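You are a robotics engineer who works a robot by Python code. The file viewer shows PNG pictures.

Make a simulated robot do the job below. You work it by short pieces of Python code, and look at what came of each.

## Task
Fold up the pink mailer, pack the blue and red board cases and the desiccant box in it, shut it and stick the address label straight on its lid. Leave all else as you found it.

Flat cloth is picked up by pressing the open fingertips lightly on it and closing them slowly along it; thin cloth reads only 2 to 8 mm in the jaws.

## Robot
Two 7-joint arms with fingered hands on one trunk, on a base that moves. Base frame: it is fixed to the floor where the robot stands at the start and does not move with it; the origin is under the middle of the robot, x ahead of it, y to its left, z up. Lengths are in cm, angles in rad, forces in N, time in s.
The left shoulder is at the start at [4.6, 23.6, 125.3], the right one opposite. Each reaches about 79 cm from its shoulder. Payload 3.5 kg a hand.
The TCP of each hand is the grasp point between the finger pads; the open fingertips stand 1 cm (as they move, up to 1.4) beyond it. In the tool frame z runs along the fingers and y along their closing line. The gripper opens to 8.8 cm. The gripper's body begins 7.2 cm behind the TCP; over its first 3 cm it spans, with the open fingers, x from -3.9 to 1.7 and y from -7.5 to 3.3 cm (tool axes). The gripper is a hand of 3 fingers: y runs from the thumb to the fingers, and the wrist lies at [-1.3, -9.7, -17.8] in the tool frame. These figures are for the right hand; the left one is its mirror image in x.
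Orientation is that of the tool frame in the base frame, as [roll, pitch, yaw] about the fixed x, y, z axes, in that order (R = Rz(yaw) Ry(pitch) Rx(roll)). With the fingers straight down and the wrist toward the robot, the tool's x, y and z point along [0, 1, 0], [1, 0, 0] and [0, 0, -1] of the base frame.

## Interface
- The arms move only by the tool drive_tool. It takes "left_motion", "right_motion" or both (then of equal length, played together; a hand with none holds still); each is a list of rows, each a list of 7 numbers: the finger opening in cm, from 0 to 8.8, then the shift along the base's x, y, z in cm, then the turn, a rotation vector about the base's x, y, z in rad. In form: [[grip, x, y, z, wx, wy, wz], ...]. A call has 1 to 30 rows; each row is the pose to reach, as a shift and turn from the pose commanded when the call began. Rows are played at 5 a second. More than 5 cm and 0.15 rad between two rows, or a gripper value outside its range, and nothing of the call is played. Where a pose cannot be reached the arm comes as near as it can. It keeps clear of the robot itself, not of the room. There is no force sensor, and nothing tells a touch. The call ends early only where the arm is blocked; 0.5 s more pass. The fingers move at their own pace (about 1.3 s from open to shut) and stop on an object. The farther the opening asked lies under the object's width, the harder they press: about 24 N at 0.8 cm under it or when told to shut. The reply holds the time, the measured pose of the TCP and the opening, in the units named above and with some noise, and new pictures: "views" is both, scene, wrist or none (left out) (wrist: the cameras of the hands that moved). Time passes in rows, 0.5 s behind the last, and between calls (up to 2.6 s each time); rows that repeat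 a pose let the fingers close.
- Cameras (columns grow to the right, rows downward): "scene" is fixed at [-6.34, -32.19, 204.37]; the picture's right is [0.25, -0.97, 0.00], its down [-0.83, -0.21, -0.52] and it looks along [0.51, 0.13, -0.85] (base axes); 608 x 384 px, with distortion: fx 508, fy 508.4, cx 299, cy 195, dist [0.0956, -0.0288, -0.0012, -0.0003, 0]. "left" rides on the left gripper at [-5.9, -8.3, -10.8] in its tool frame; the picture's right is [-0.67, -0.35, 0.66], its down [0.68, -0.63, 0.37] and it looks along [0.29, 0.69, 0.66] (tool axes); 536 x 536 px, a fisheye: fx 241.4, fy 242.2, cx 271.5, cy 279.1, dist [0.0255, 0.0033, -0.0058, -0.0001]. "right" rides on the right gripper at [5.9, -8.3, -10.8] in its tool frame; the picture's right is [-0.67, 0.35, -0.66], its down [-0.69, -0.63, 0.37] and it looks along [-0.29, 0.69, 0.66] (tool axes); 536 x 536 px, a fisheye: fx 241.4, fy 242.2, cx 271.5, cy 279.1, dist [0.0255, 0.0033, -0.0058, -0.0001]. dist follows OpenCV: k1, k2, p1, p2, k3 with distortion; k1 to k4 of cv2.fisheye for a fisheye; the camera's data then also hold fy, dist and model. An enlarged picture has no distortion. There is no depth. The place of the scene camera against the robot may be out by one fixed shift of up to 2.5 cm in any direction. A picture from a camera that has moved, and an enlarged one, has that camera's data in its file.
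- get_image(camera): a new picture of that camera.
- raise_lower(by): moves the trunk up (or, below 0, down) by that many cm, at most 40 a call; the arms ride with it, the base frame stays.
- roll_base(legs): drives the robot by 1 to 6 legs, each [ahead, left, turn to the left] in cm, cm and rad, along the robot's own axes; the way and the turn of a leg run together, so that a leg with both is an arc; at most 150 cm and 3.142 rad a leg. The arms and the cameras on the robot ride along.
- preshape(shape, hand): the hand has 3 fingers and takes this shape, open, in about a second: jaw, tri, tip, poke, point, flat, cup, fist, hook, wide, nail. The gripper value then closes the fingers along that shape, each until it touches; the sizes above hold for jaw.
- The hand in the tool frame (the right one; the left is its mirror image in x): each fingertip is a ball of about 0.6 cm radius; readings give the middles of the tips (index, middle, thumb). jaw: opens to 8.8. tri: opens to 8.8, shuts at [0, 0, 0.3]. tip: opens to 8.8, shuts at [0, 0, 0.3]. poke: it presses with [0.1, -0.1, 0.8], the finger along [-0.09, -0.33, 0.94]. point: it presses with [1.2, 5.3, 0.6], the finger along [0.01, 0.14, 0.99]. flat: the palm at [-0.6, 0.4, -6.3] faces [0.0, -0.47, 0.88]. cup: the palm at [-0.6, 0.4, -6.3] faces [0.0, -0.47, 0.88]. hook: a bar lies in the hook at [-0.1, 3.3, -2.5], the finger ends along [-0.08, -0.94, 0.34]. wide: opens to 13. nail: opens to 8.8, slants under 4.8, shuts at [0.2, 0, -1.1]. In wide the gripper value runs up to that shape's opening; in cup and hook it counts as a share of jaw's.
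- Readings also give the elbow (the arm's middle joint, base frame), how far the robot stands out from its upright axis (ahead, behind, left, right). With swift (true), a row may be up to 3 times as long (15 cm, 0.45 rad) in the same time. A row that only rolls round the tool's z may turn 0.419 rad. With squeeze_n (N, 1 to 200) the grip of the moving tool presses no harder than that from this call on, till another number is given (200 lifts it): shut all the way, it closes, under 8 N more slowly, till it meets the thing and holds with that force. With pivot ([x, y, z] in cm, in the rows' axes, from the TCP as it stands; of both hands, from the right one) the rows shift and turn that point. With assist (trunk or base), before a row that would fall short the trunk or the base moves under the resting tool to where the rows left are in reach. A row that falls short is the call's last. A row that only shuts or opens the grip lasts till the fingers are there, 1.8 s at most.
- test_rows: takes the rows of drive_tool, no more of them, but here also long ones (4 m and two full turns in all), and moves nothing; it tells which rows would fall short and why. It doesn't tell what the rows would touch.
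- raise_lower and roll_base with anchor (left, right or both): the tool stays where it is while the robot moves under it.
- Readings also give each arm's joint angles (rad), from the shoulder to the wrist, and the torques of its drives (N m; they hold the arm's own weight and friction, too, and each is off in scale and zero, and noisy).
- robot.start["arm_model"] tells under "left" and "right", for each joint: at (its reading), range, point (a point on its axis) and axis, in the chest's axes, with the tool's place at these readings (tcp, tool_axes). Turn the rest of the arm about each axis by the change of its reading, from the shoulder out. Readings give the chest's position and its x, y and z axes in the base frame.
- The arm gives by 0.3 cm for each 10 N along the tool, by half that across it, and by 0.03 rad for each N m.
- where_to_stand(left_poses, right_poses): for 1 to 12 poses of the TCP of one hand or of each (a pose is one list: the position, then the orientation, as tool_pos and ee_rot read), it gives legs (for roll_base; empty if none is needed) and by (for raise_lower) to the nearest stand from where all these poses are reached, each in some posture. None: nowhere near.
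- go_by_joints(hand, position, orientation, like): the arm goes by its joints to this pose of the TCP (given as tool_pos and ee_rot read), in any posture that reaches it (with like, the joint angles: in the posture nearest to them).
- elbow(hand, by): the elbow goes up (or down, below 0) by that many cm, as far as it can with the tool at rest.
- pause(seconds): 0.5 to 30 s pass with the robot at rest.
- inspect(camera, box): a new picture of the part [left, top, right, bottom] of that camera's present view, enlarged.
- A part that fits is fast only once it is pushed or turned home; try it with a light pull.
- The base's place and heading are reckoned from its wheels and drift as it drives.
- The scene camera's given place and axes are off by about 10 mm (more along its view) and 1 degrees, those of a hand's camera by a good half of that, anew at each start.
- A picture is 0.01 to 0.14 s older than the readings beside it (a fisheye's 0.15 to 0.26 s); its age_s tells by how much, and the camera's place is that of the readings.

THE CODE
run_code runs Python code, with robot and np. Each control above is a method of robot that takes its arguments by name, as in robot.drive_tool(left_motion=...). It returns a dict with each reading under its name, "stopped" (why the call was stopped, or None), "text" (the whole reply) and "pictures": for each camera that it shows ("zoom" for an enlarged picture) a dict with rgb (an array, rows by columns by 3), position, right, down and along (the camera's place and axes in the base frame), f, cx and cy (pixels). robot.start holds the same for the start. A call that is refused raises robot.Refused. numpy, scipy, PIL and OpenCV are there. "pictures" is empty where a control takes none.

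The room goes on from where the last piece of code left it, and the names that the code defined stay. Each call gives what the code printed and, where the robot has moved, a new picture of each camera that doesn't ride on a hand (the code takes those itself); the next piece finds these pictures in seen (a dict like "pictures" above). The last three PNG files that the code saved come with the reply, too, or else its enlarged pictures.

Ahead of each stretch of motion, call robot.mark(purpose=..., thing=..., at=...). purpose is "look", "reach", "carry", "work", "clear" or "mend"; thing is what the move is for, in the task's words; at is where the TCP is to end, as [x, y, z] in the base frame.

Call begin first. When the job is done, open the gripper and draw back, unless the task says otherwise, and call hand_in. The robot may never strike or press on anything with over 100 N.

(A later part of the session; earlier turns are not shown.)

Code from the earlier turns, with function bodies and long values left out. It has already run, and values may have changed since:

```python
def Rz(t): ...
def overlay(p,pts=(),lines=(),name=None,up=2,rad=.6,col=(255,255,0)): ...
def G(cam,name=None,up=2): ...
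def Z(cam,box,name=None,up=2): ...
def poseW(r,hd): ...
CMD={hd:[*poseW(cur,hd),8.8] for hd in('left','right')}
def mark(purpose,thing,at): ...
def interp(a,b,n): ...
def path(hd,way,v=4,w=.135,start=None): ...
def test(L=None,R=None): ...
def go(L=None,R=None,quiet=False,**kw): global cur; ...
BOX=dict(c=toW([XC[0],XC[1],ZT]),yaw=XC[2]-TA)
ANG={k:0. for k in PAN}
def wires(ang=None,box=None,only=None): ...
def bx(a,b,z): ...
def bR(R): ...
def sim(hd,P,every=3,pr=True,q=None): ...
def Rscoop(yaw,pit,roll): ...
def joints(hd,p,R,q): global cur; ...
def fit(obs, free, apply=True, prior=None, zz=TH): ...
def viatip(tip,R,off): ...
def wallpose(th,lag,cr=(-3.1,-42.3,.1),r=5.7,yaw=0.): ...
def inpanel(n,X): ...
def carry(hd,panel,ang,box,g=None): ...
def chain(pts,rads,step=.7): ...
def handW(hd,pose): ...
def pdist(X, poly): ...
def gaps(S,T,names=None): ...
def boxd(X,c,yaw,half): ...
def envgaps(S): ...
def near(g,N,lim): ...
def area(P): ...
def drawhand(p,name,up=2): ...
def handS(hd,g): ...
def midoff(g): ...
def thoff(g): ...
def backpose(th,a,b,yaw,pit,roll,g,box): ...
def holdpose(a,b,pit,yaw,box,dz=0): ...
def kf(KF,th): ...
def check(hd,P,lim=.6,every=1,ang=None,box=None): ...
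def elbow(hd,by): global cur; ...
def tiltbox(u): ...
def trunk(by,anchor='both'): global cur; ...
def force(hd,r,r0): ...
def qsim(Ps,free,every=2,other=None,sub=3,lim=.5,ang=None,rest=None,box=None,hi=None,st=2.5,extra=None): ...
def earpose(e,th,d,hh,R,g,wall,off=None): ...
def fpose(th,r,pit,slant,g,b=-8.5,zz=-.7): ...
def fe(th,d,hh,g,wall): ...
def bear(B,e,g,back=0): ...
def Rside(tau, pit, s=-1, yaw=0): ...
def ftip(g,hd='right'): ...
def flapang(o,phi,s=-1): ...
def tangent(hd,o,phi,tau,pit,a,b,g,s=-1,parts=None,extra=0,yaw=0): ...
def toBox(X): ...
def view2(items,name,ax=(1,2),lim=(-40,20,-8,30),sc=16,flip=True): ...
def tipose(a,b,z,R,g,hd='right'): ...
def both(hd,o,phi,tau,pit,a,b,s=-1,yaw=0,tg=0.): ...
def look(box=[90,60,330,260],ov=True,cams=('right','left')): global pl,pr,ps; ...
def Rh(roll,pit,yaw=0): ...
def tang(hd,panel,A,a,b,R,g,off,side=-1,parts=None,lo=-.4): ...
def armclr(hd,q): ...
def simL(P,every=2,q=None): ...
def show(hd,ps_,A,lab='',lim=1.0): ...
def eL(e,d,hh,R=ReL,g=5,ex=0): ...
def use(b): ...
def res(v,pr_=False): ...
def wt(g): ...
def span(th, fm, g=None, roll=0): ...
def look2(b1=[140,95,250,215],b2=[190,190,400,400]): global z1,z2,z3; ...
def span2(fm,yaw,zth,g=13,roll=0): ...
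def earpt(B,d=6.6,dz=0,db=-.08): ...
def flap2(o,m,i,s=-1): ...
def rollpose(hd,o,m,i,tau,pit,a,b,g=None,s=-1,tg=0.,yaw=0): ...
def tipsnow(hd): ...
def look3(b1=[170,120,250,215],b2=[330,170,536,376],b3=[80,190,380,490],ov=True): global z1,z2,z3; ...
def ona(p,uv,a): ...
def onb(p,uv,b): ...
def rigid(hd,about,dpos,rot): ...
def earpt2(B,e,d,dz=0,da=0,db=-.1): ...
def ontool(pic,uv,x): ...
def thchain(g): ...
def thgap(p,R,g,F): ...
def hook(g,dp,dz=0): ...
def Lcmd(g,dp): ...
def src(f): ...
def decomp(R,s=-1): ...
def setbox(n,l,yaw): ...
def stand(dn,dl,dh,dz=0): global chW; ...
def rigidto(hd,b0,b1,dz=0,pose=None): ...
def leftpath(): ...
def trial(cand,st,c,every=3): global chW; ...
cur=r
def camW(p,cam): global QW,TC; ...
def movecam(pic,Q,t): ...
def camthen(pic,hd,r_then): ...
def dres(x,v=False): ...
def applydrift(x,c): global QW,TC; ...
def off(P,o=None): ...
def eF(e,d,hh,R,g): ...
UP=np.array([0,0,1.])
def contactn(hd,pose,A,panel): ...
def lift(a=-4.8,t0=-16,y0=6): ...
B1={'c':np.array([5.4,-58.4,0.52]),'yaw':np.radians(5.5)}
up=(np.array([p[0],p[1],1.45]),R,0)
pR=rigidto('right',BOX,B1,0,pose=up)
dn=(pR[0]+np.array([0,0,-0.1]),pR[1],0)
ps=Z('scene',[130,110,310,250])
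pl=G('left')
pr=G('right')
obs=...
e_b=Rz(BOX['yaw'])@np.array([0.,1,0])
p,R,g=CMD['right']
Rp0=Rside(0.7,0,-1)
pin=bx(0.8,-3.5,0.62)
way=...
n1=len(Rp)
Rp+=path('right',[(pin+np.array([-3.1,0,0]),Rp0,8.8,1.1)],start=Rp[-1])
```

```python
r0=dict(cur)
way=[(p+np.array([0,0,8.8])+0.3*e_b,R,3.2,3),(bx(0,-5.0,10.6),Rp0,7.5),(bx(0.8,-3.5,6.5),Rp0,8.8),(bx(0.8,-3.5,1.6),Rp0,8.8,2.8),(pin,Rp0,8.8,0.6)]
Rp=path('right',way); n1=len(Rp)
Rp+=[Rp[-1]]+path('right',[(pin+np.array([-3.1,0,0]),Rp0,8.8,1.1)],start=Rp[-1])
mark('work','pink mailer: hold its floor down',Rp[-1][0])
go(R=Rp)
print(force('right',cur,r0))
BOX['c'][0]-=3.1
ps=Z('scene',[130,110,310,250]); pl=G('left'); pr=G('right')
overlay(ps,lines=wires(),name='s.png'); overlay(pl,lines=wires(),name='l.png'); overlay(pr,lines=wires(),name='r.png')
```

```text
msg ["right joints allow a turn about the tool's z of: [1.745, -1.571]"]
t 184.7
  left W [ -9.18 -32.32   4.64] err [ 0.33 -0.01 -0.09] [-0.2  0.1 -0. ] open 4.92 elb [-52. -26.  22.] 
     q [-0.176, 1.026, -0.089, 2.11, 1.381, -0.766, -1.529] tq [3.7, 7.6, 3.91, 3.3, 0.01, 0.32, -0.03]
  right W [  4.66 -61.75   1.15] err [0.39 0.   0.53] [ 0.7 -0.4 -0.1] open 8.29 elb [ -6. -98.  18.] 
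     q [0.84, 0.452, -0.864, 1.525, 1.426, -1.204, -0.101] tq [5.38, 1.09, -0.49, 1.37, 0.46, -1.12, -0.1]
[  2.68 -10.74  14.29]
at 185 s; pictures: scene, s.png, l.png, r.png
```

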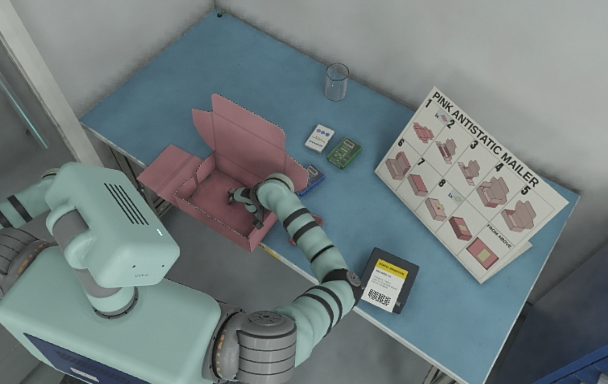

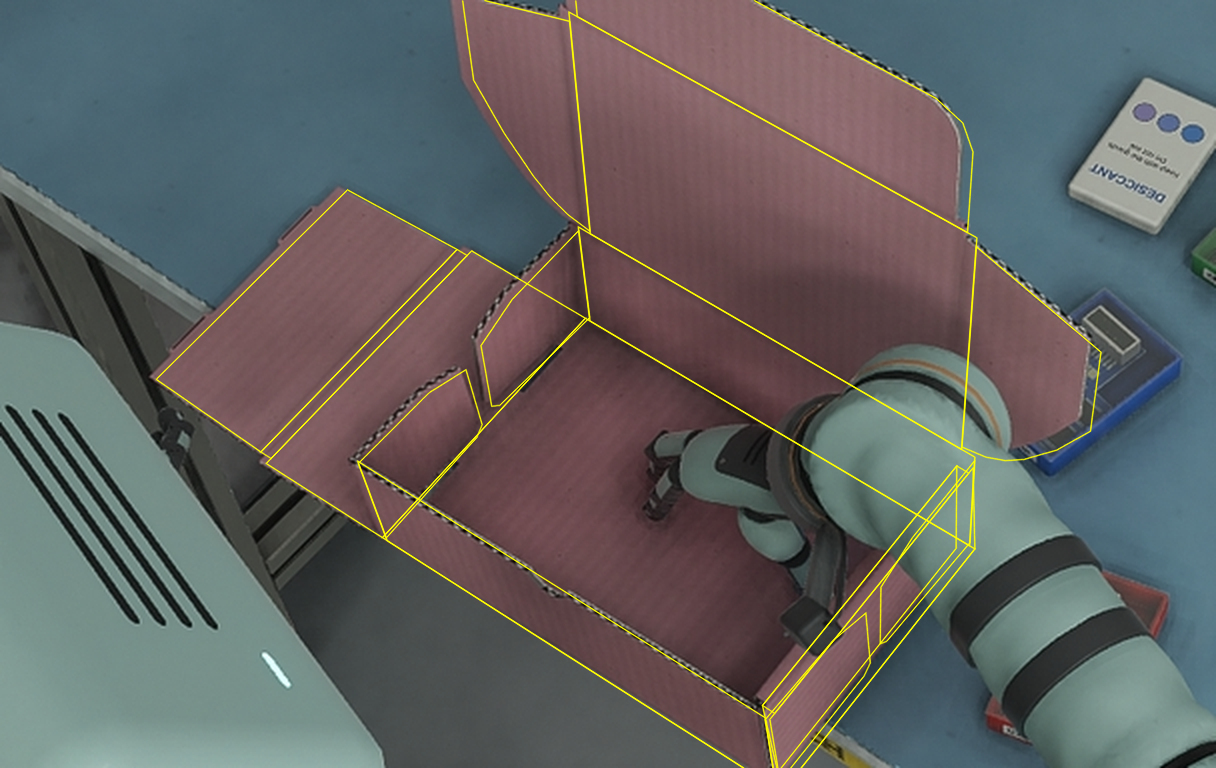

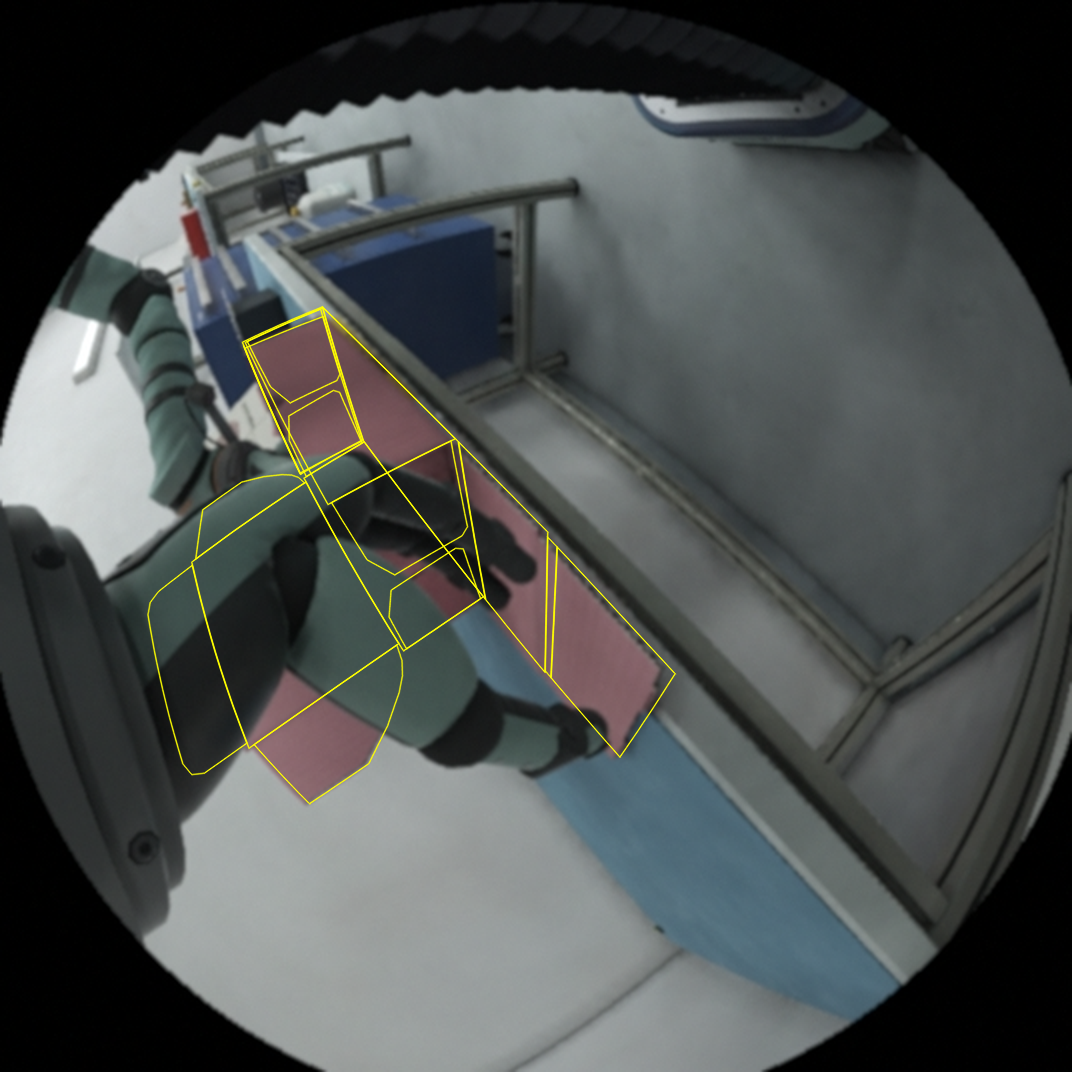

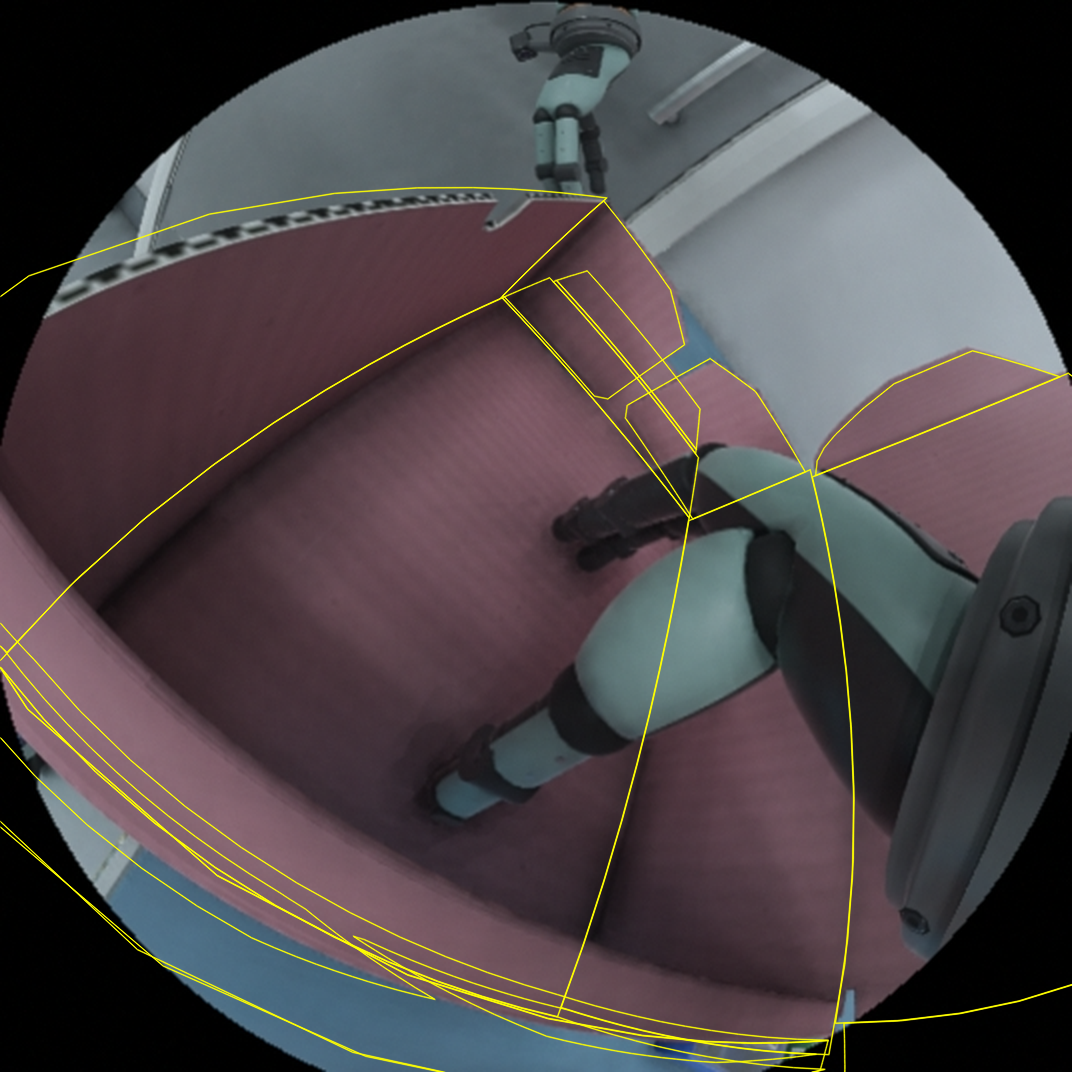

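```python
obs=[(ps,(341,186),'iL',7.52,28.72,0.2),(ps,(152,376),'iL',-7.52,28.72,0.2),(ps,(467,248),'oL',8.17,20.45,0.2),(ps,(260,461),'oL',-8.17,20.45,0.2),
(ps,(353,460),'F',-15.8,12.28,0.1),(ps,(761,706),'F',-15.8,-12.28,0.1),(ps,(462,77),'wL',22.75,18.33,0.1),(ps,(1091,337),'wR',28.55,-18.33,0.1),(ps,(476,337),'eBL',14.05,20.05,0.1),(ps,(462,368),'eFL',-14.05,20.05,0.1),
(pr,(605,198),'F',-15.8,12.28,0.1),(pr,(968,347),'wL',28.55,18.33,0.1),(pr,(711,358),'eBL',14.05,20.05,0.1),(pl,(659,669),'iL',-7.52,28.72,0.1),(pl,(324,311),'base',-8.17,-12.6,0.1)]
fit(obs,['n','l','yaw','B','F','eBL','eFL','lid','oL'])
e_a=Rz(BOX['yaw'])@np.array([1.,0,0]); e_b=Rz(BOX['yaw'])@np.array([0.,1,0])
ANG['oL']=0
K,W=lift(a=-4.9,t0=-16,y0=10)
for k,w in zip(K,W):
    A=dict(ANG); A['oL']=k[0]
    print('   ',k[0],toBox(w[0]+w[1]@ftip(w[2],'left')),(w[0]+w[1]@ftip(w[2],'left'))[0].round(1)); check('left',[w],ang=A,lim=1.6)
OFFL=np.array([0.3,-0.1,0.1])
app=[(W[0][0]-5.0*e_a+1.0*UP,W[0][1],5,3),(W[0][0]-1.2*e_a-0.9*UP,W[0][1],5,2.5)]
P=path('left',off(app)); P2=path('left',off([w+(2.5,) for w in W]),start=P[-1])
check('left',off(P,-OFFL),lim=1.5); print(len(P),len(P2)); simL(P+P2,every=3); test(L=P+P2)
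```

```text
{'n': 3.6, 'l': -58.0, 'yaw': 2.6, 'B': 85.0, 'F': 89.1, 'eBL': 88.2, 'eFL': 90.0, 'lid': 0.3, 'oL': 1.1}
res [0.18 0.12 0.21 0.12 0.07 0.33 0.18 0.34 0.1  0.06 0.08 0.11 0.07 0.65 0.04]
    0 [-4.9  25.2  -4.44] -2.4
   left 0 mL/middle 1.4 iL/middle 0.0 
    12 [-4.9  25.92 -1.99] -2.4
   left 0 iL/middle 0.0 
    28 [-4.9  25.83  1.62] -2.4
   left 0 iL/middle 0.0 
    45 [-4.9  24.42  5.96] -2.3
   left 0 iL/middle 0.0 
    62 [-4.9  20.93 10.51] -2.2
   left 0 iL/middle 0.0 
    78 [-4.9  16.6  13.26] -2.0
   left 0 iL/index 0.0 
    90 [-4.9  13.39 14.1 ] -1.9
   left 0 iL/index 0.0 
   left 1 iL/middle 1.5 
   left 4 iL/middle 1.5 
5 15
  2 [-0.12  0.92 -0.21  1.85  1.49 -0.66 -1.88] err 0.0 elb [-51. -28.  19.] wr [-23. -27.  11.] handle 16.5 post 23.6 maxl -27.4
  5 [ 0.06  0.86 -0.28  1.7   1.48 -0.7  -1.87] err 0.0 elb [-46. -28.  17.] wr [-18. -27.  10.] handle 14.8 post 20.7 maxl -27.1
  8 [ 0.05  0.95 -0.23  1.77  1.61 -0.74 -1.81] err 0.0 elb [-46. -26.  19.] wr [-18. -26.  14.] handle 13.1 post 19.4 maxl -25.6
  11 [ 0.1   1.05 -0.17  1.79  1.99 -0.89 -1.75] err 0.0 elb [-46. -24.  22.] wr [-17. -23.  19.] handle 10.6 post 16.8 maxl -23.2
  14 [ 0.24  1.11 -0.24  1.77  2.27 -1.07 -1.56] err 0.0 elb [-43. -23.  24.] wr [-14. -23.  23.] handle 10.3 post 15.3 maxl -22.9
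  17 [ 0.44  1.12 -0.38  1.73  2.46 -1.25 -1.34] err 0.0 elb [-38. -22.  25.] wr [-10. -25.  25.] handle 11.5 post 16.1 maxl -22.5
  19 [ 0.59  1.1  -0.51  1.69  2.54 -1.34 -1.16] err 0.0 elb [-35. -23.  26.] wr [ -7. -27.  26.] handle 12.8 post 17.8 maxl -22.8
test 20 ['every row is in reach']
at 185 s; pictures: scene
```

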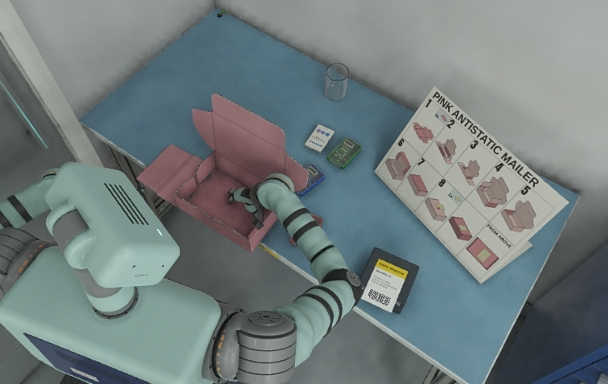

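```python
r0=dict(cur)
Pa=path('left',off([w+(2.5,) for w in W[:4]]),start=P[-1])
mark('work','pink mailer: left side flap',Pa[-1][0])
go(L=P+Pa)
print(force('left',cur,r0),force('right',cur,r0),toBox(tipsnow('left')))
ANG['oL']=45
ps=Z('scene',[130,110,310,250]); pl=G('left'); pr=G('right')
overlay(ps,lines=wires(),name='s.png'); overlay(pl,lines=wires(),name='l.png'); overlay(pr,lines=wires(),name='r.png')
```

```text
msg ["left joints allow a turn about the tool's z of: [4.712, -6.283]"]
t 188.3
  left W [ -3.2  -30.72   6.13] err [0.3  0.06 0.21] [ 0.1  0.2 -0.2] open 4.89 elb [-46. -25.  22.] 
     q [0.105, 1.044, -0.162, 1.785, 1.99, -0.911, -1.744] tq [6.69, 8.4, 4.36, 2.73, 0.32, 0.25, 0.01]
  right W [  4.53 -61.59   1.05] err [0.26 0.17 0.43] [ 0.8 -0.3 -0. ] open 7.73 elb [ -6. -98.  18.] 
     q [0.84, 0.45, -0.864, 1.527, 1.433, -1.206, -0.103] tq [4.89, 5.73, 0.63, 0.69, -0.32, -1.29, -0.16]
[-6.05 -1.29  0.05] [-1.09  9.61 -3.96] [[-5.41 24.37  5.5 ]
 [-4.4  24.51  6.5 ]
 [-5.88 30.66  5.9 ]]
at 191 s; pictures: scene, s.png, l.png, r.png
```

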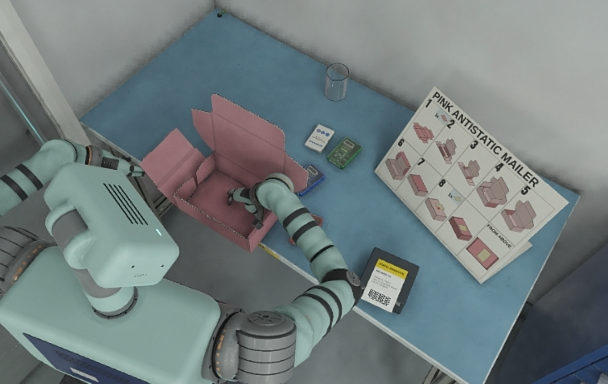

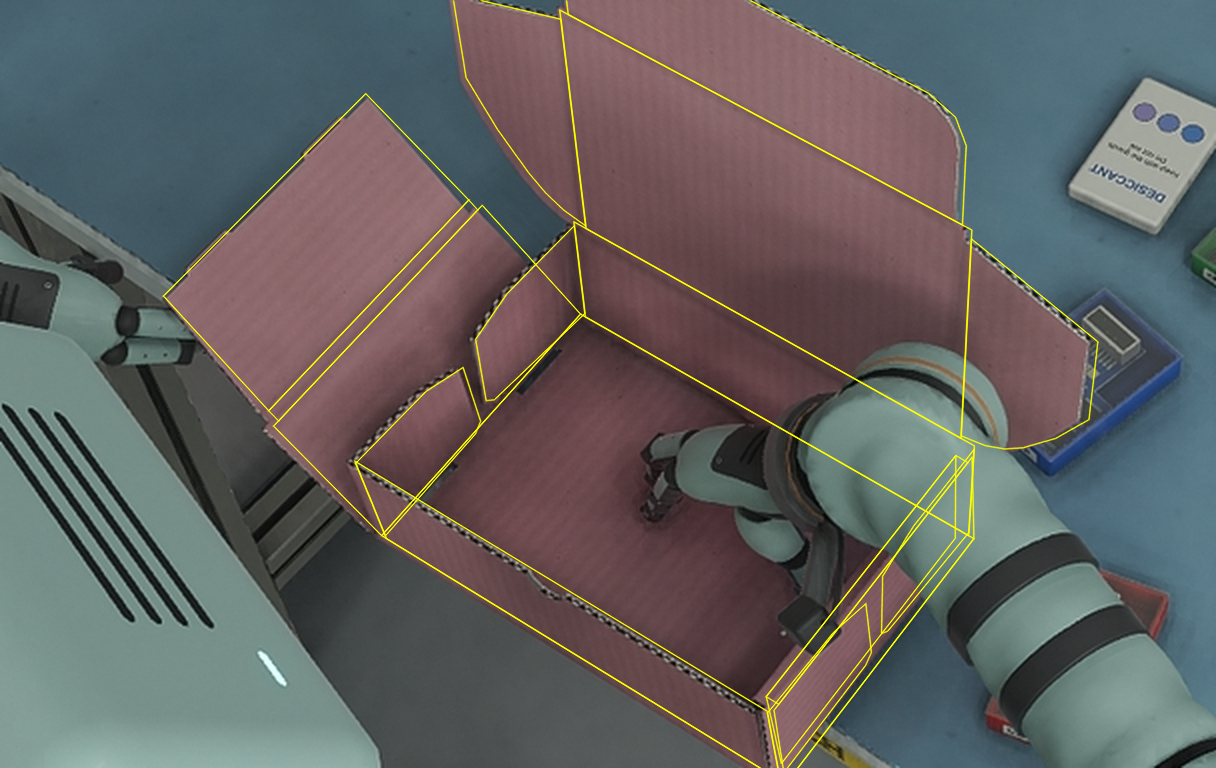

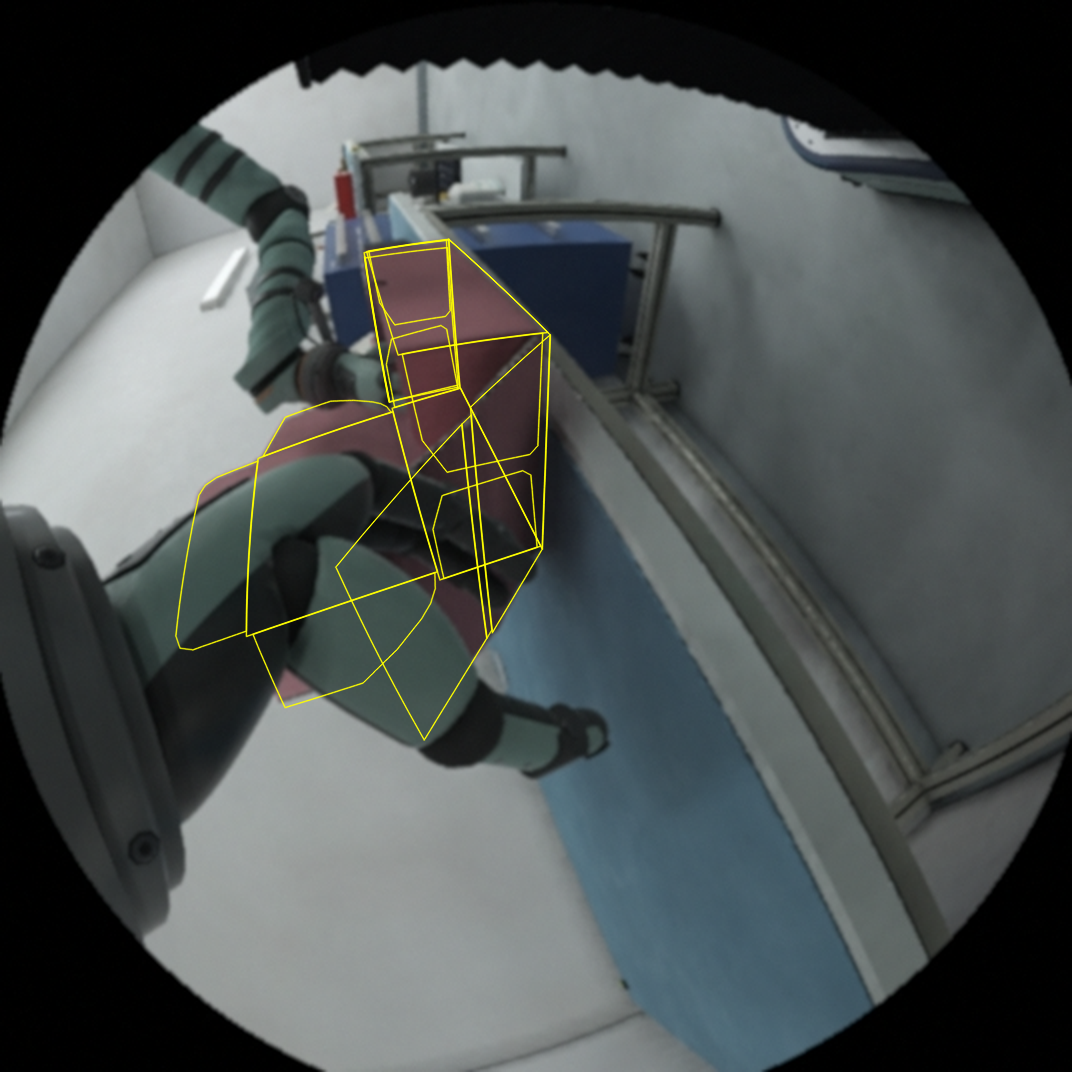

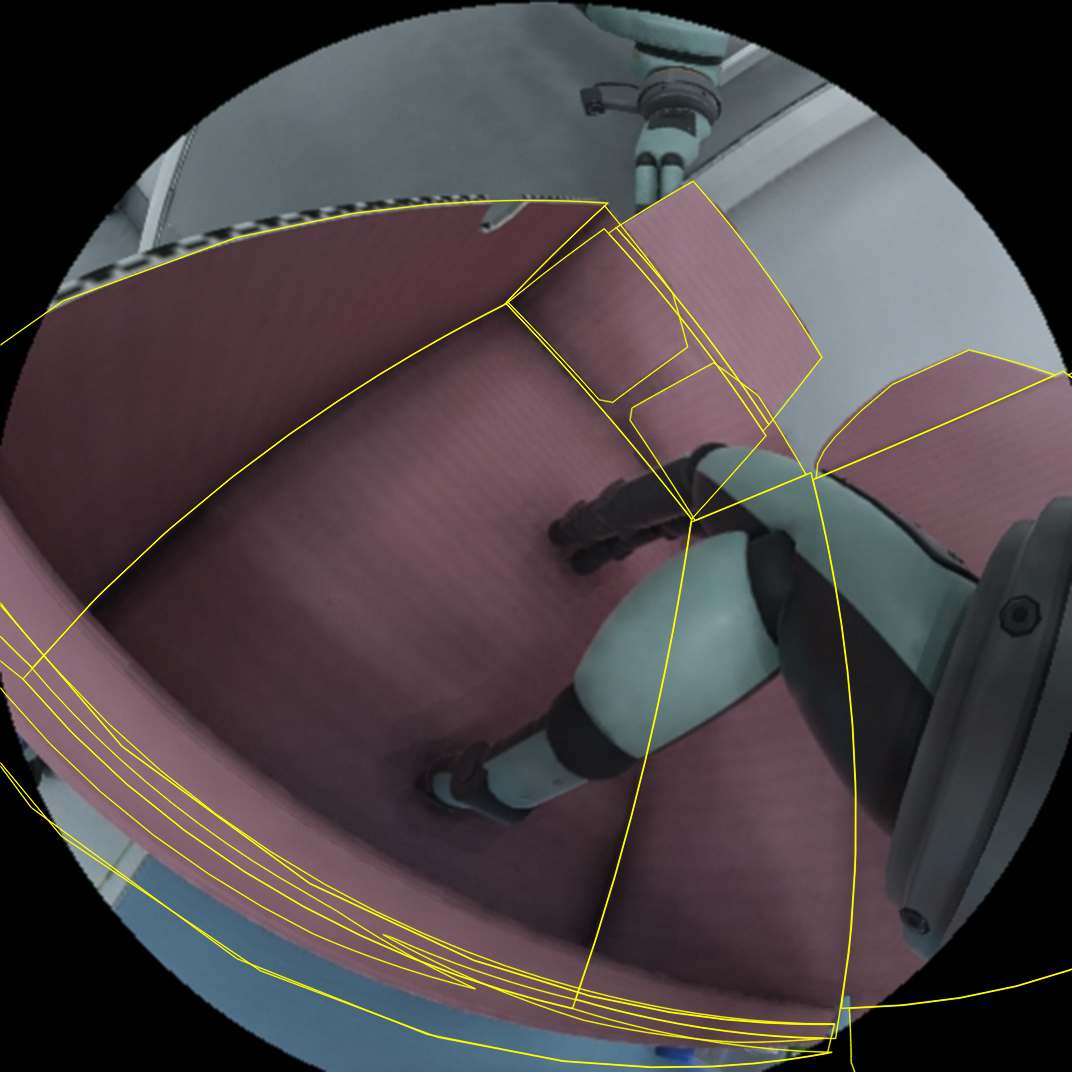

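```python
r0=dict(cur)
ADV=np.array([3.2,0,0])
K3=[(62,11,37,3,25.7,4.5,-4.6,0.3),(78,19,25,0,26.3,4,-4.1,0.65),(90,22,15,0,26.6,3.7,-3.6,1.0)]
W3=[]
for o,t,pt,y,b,gg,a,u in K3:
    w=tangent('left',o,0,t,pt,a,b,gg,1,yaw=y); W3.append((w[0]+u*ADV,w[1],w[2],2.2))
P=path('left',off(W3)); n=len(P)
p,R,g=CMD['right']
Rp=[(p+ADV*(k+1)/n,R,g) for k in range(n)]
simL(P,every=3); print(n)
if test(L=P,R=Rp):
    mark('work','pink mailer: left side flap',P[-1][0])
    go(L=P,R=Rp)
    BOX['c']+=ADV; ANG['oL']=90
    print(force('left',cur,r0),force('right',cur,r0),toBox(tipsnow('left')))
    ps=Z('scene',[130,90,310,230]); pl=G('left'); pr=G('right')
    overlay(ps,lines=wires(),name='s.png'); overlay(pl,lines=wires(),name='l.png'); overlay(pr,lines=wires(),name='r.png')
```

```text
2 [ 0.29  1.09 -0.26  1.73  2.25 -1.09 -1.55] err 0.0 elb [-41. -23.  24.] wr [-13. -23.  23.] handle 10.3 post 14.9 maxl -23.1
  5 [ 0.54  1.06 -0.43  1.62  2.44 -1.29 -1.32] err 0.0 elb [-36. -23.  25.] wr [ -7. -25.  25.] handle 11.5 post 15.9 maxl -23.2
  7 [ 0.73  0.99 -0.56  1.5   2.53 -1.41 -1.15] err 0.0 elb [-31. -24.  26.] wr [ -2. -27.  26.] handle 12.9 post 17.6 maxl -24.3
8
test 8 ['every row is in reach']
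  msg ["left joints allow a turn about the tool's z of: [3.142, -0.873]", "right joints allow a turn about the tool's z of: [1.92, -1.047]"]
t 195.0
  left W [  2.29 -42.6   13.47] err [ 0.33 -0.22  0.16] [0.1 0.  0.1] open 3.54 elb [-30. -25.  26.] 
     q [0.733, 0.983, -0.55, 1.499, 2.525, -1.428, -1.136] tq [12.38, 7.01, 4.63, 2.78, 0.53, 0.29, -0.01]
  right W [  7.51 -61.62   1.11] err [0.03 0.14 0.49] [ 0.5 -0.2  0.2] open 7.74 elb [ -5. -97.  19.] 
     q [0.89, 0.426, -0.843, 1.389, 1.504, -1.204, -0.209] tq [5.36, 6.27, 0.87, -0.34, -1.14, -1.09, -0.36]
[-9.31  3.44 -2.38] [-4.43 -2.91  3.07] [[-4.26 13.43 13.9 ]
 [-2.9  13.47 14.3 ]
 [-3.83 18.02 12.3 ]]
at 197 s; pictures: scene, s.png, l.png, r.png
```

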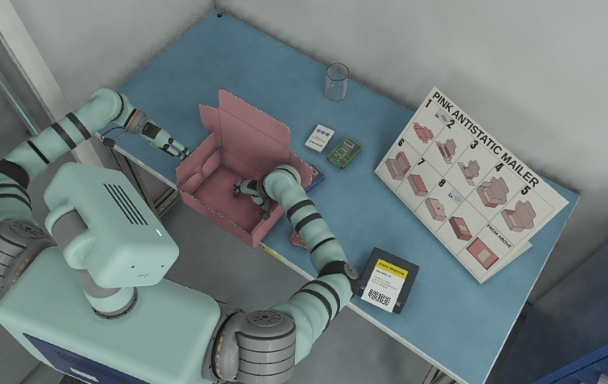

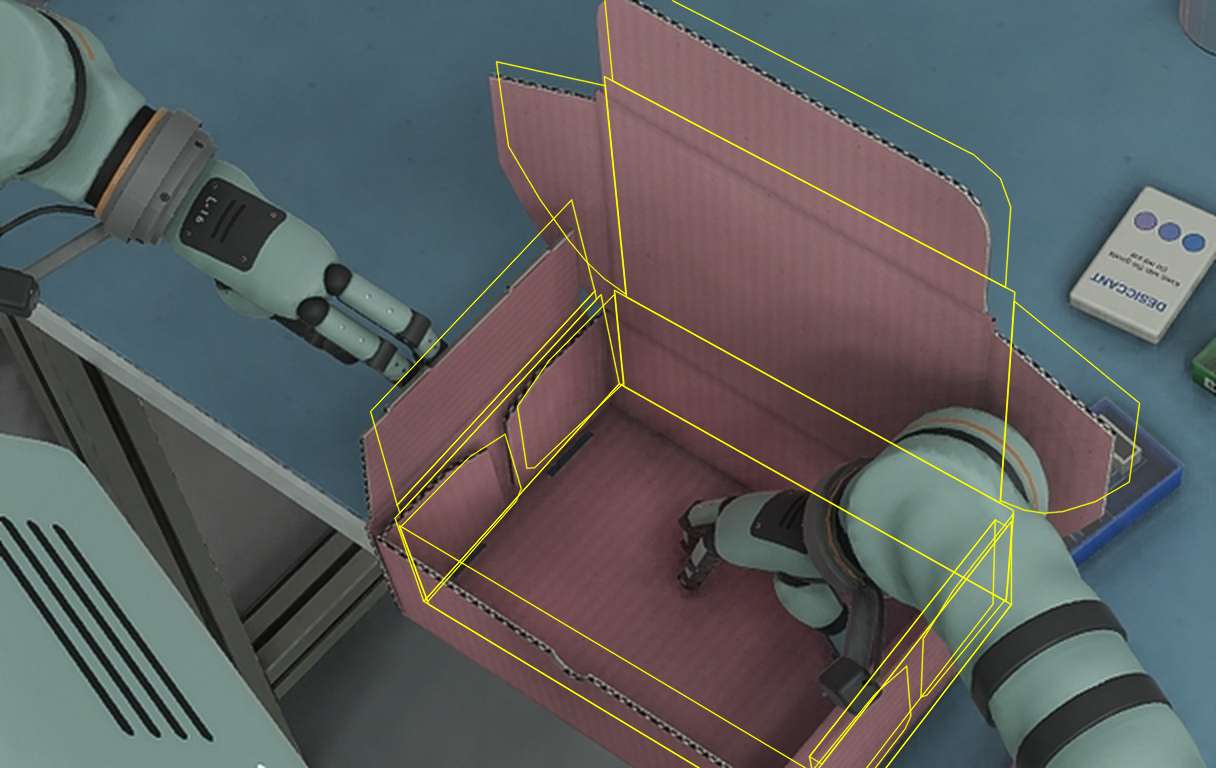

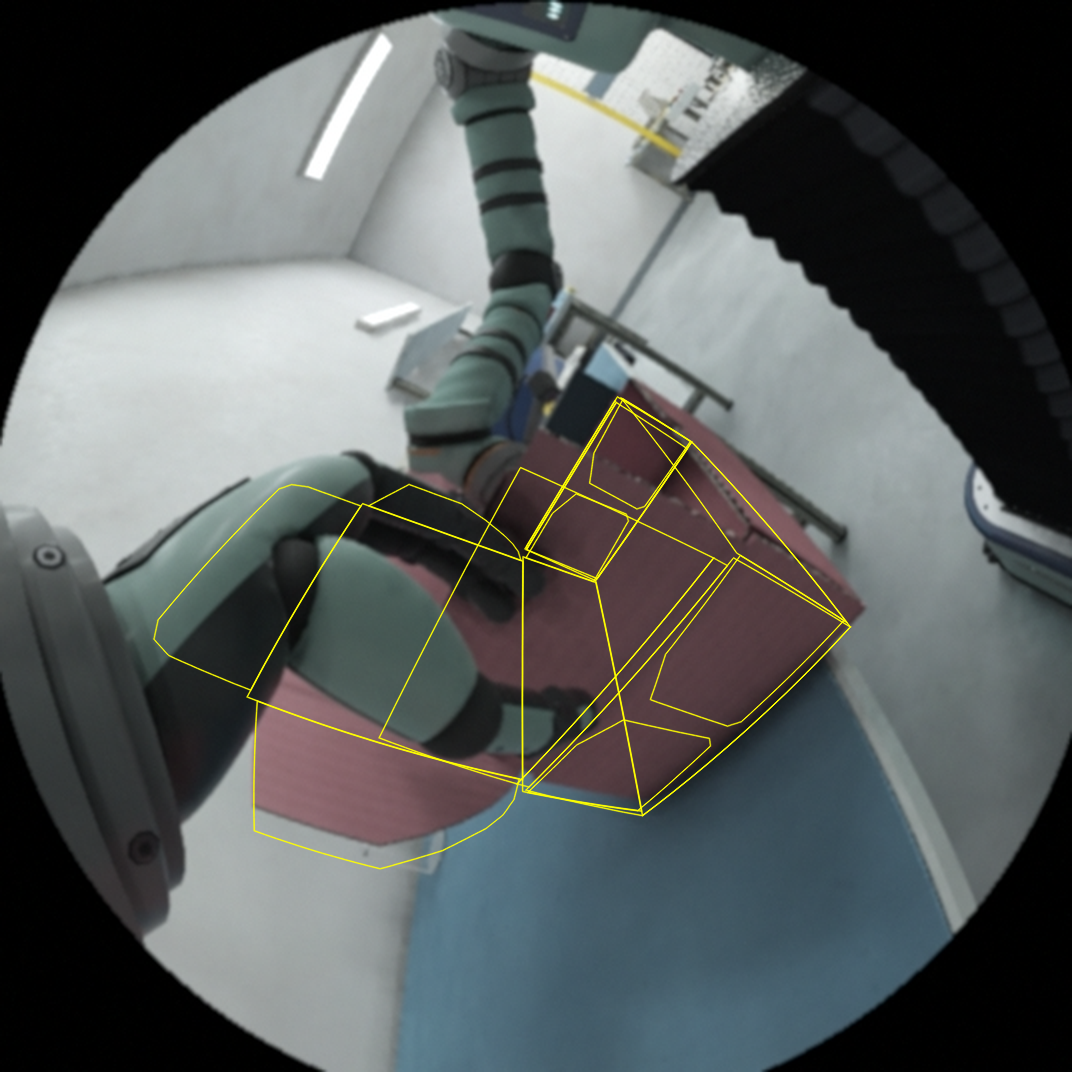

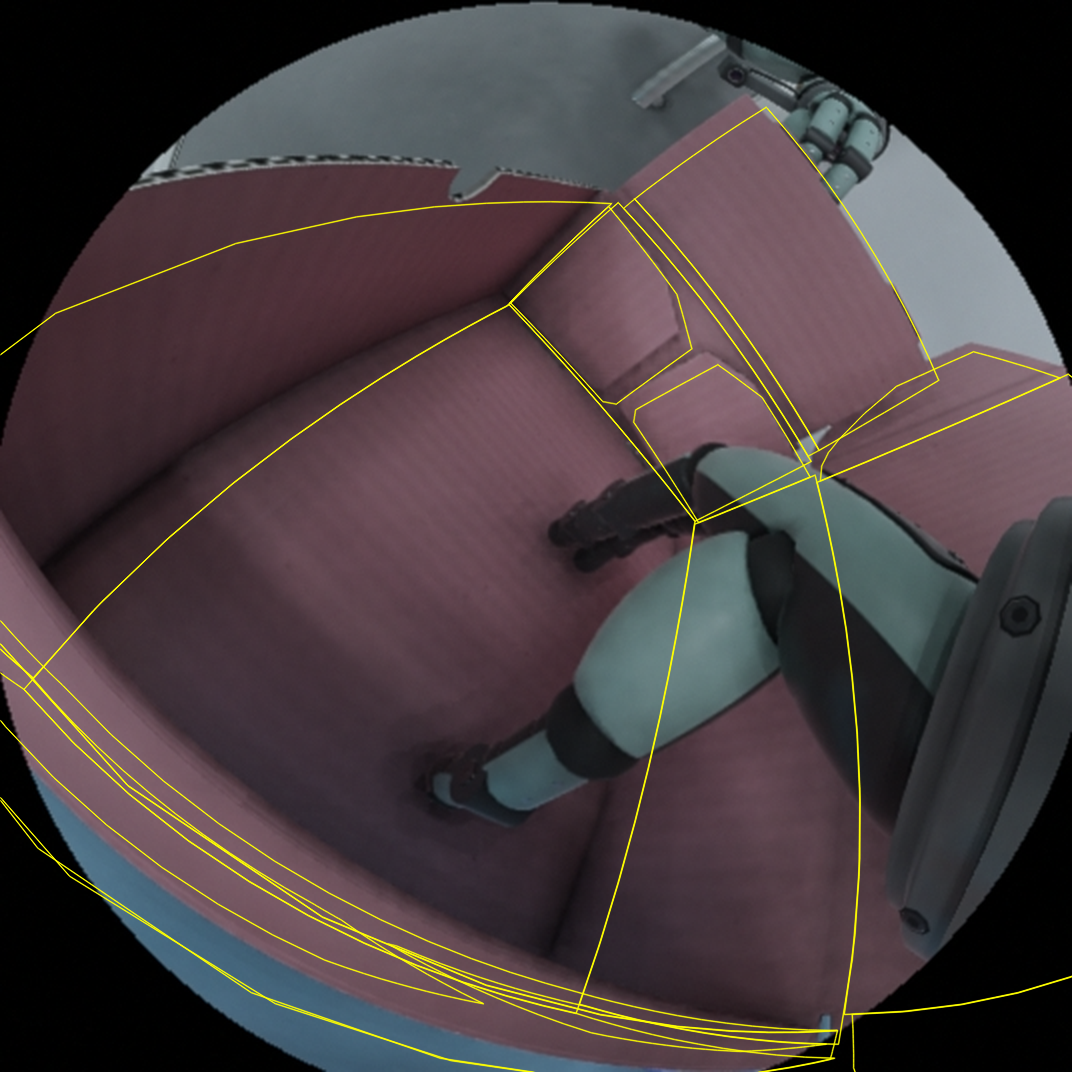

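```python
obs=[(ps,(362,440),'iL',-7.52,28.72,0.1),(ps,(573,229),'iL',7.52,28.72,0.1),(ps,(377,537),'F',-15.8,12.28,0.1),(ps,(404,613),'base',-8.17,12.6,0.05),(ps,(490,78),'wL',28.55,18.33,0.1),(ps,(1114,434),'wR',28.55,-18.33,0.1),
(ps,(590,434),'base',5.95,11.95,0.2),(ps,(550,475),'base',2.65,11.95,0.2),(ps,(483,548),'base',-2.65,11.95,0.2),(ps,(507,423),'eBL',14.05,20.05,0.1),
(pr,(748,94),'iL',-7.52,28.72,0.1),(pr,(929,370),'iL',7.52,28.72,0.1),(pr,(972,342),'wL',28.55,18.33,0.1),(pr,(706,351),'eBL',14.05,20.05,0.1),(pr,(679,334),'eFL',-14.05,20.05,0.1),
(pl,(866,607),'base',-8.17,12.65,0.0),(pl,(642,798),'base',8.17,12.65,0.0),(pl,(753,535),'oL',-8.17,20.45,0.0),(pl,(378,847),'wL',22.75,18.33,0.1)]
ANG.update(mL=7,iL=7)
fit(obs,['n','l','yaw','B','F','eBL','eFL','lid','oL','iL'])
e_a=Rz(BOX['yaw'])@np.array([1.,0,0]); e_b=Rz(BOX['yaw'])@np.array([0.,1,0])
print(toBox(tipsnow('left')),toBox(tipsnow('right')))
overlay(ps,lines=wires(),name='s.png'); overlay(pl,lines=wires(),name='l.png'); overlay(pr,lines=wires(),name='r.png')
```

```text
{'n': 5.2, 'l': -58.1, 'yaw': 0.5, 'B': 84.4, 'F': 89.7, 'eBL': 90.1, 'eFL': 90.9, 'lid': 0.9, 'oL': 91.0, 'iL': -3.5}
res [0.25 0.16 0.16 0.12 0.1  0.38 0.14 0.11 0.19 0.05 0.47 0.43 0.12 0.18 0.18 0.36 0.79 0.08 0.48]
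[[-3.13 13.34 13.9 ]
 [-1.81 13.53 14.3 ]
 [-2.86 17.94 12.3 ]] [[ 1.76  1.19  0.5 ]
 [ 3.21  1.31  0.4 ]
 [ 2.32 -8.35  0.4 ]]
at 200 s; pictures: scene, s.png, l.png, r.png
```

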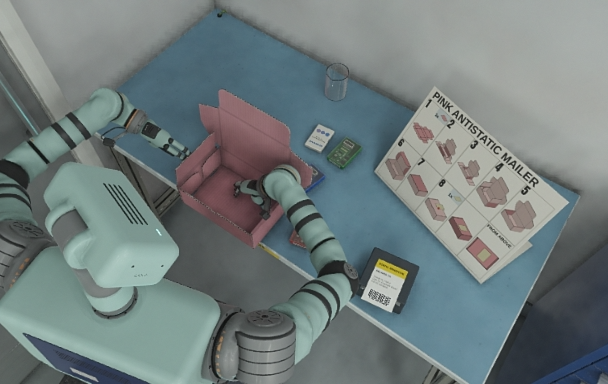

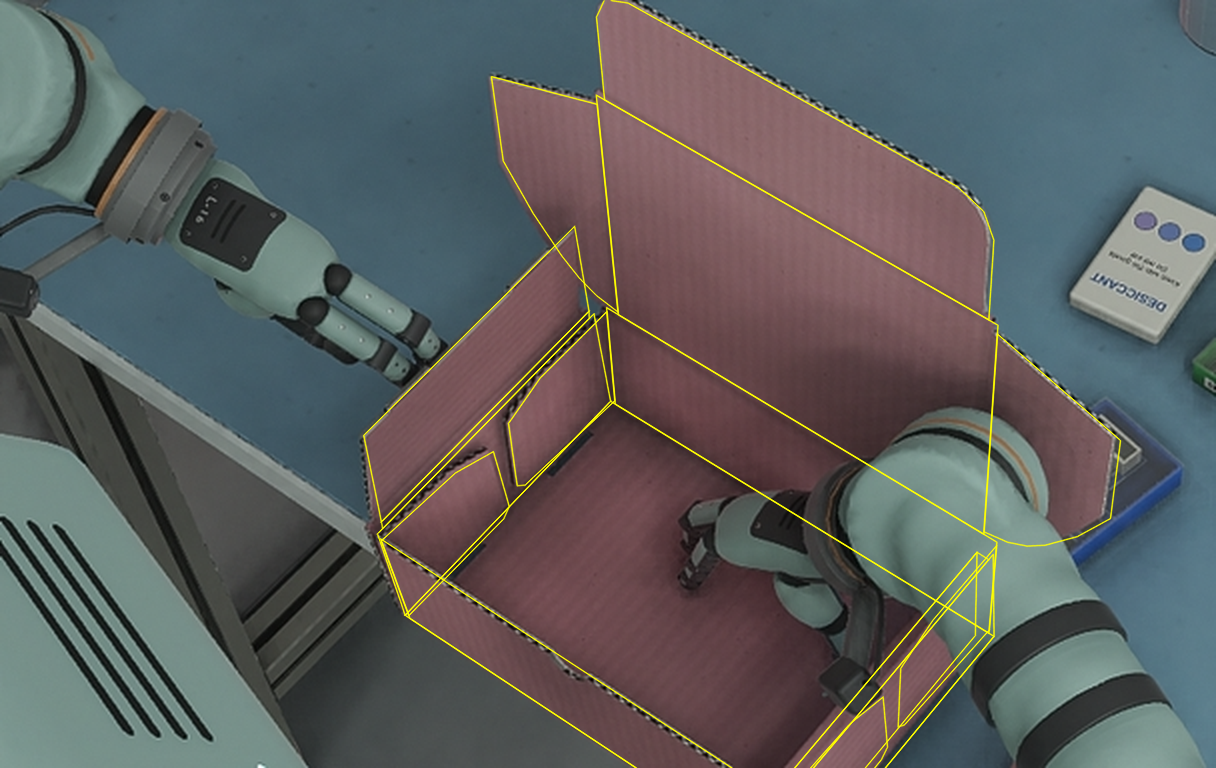

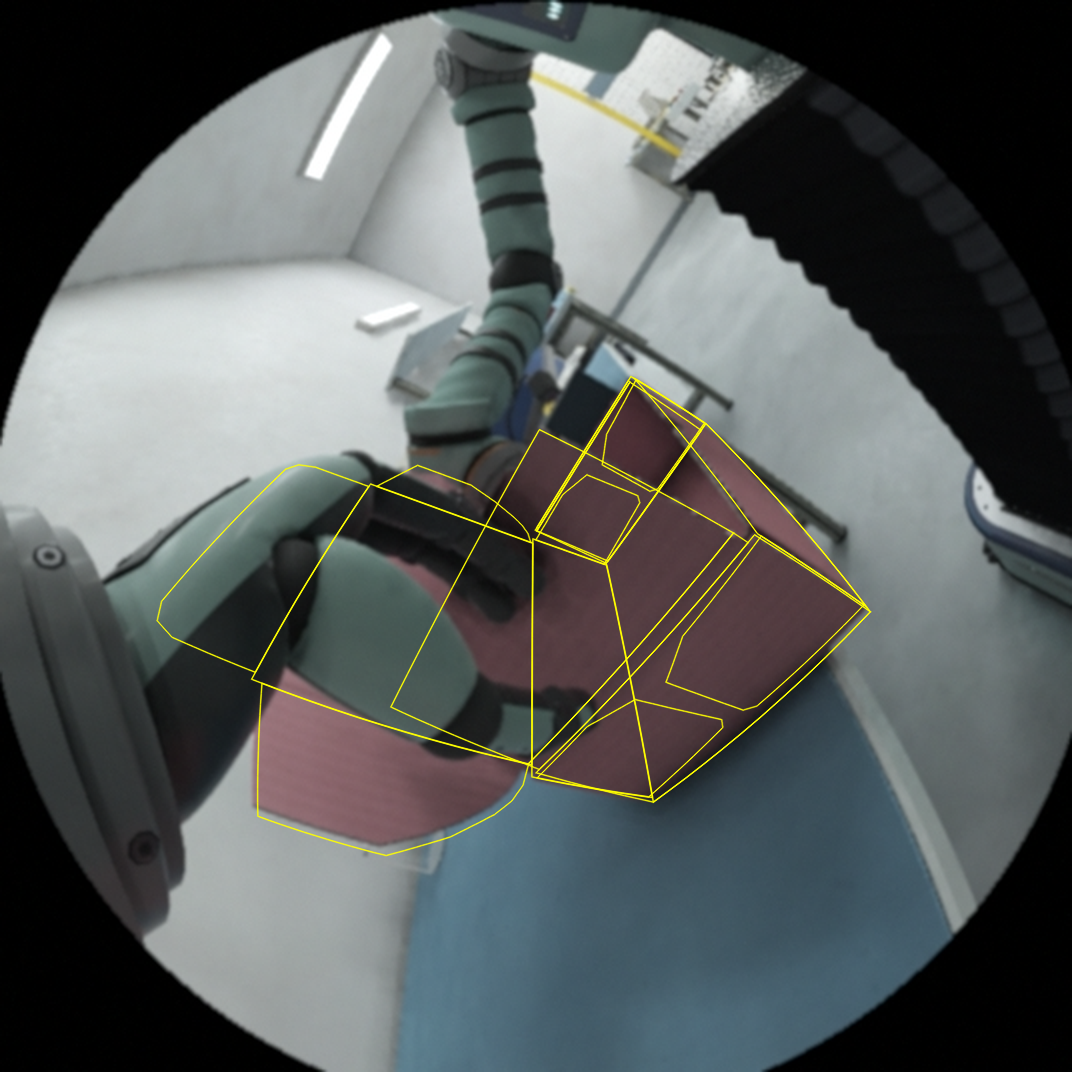

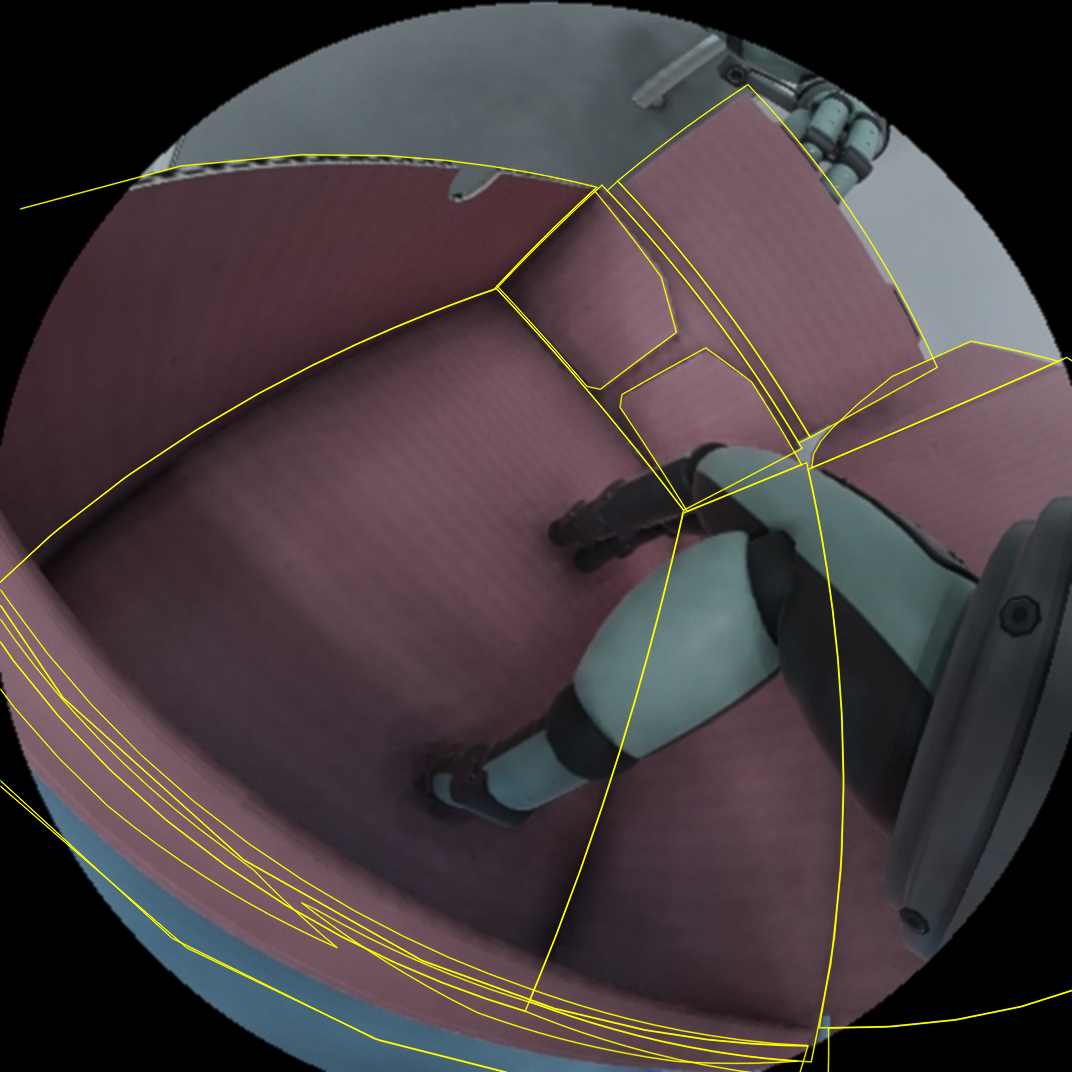

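```python
r0=dict(cur)
OFFL=np.array([0.3,-0.15,0.15])
ROLL=[tipose(-2.4,b,z,Rside(t,pt,1),3.7,'left') for b,z,t,pt in [(12.0,13.8,22,13),(10.6,13.1,22,10),(9.4,12.1,22.5,8),(8.7,10.8,23,6),(8.7,8.9,23,3)]]
for w in ROLL: print(toBox(w[0]+w[1]@thoff(3.7)))
P=path('left',off([tuple(w)+(2.0,) for w in ROLL]))
if test(L=P):
    mark('work','pink mailer: left inner wall',P[-1][0])
    go(L=P)
    ANG.update(mL=30,iL=60)
    print(force('left',cur,r0),force('right',cur,r0),toBox(tipsnow('left')))
    ps=Z('scene',[150,120,270,220]); pl=G('left'); pr=G('right')
    overlay(ps,lines=wires(),name='s.png'); overlay(pl,lines=wires(),name='l.png'); overlay(pr,lines=wires(),name='r.png')
```

```text
[-2.62 16.6  12.  ]
[-2.61 15.2  11.31]
[-2.61 13.99 10.28]
[-2.61 13.28  8.94]
[-2.6  13.28  7.05]
test 5 ['every row is in reach']
  msg ["left joints allow a turn about the tool's z of: [3.142, -1.047]"]
t 203.9
  left W [  2.47 -47.03   8.33] err [ 0.26 -0.09  0.26] [-0.4 -0.1  0.1] open 3.89 elb [-26. -28.  24.] 
     q [0.833, 0.81, -0.7, 1.29, 2.576, -1.581, -1.075] tq [10.66, 6.57, 3.36, 2.16, -0.11, -0.2, 0.08]
  right W [  7.54 -61.64   1.11] err [0.06 0.12 0.49] [ 0.7 -0.1  0.3] open 7.74 elb [ -5. -97.  19.] 
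     q [0.89, 0.426, -0.841, 1.389, 1.506, -1.203, -0.215] tq [5.12, 8.0, 0.79, -0.34, -1.25, -1.4, -0.3]
[-0.01  0.44  4.15] [ 1.22  4.73 -2.31] [[-3.08  8.75  8.8 ]
 [-1.69  8.75  8.9 ]
 [-2.63 13.43  7.  ]]
at 206 s; pictures: scene, s.png, l.png, r.png
```

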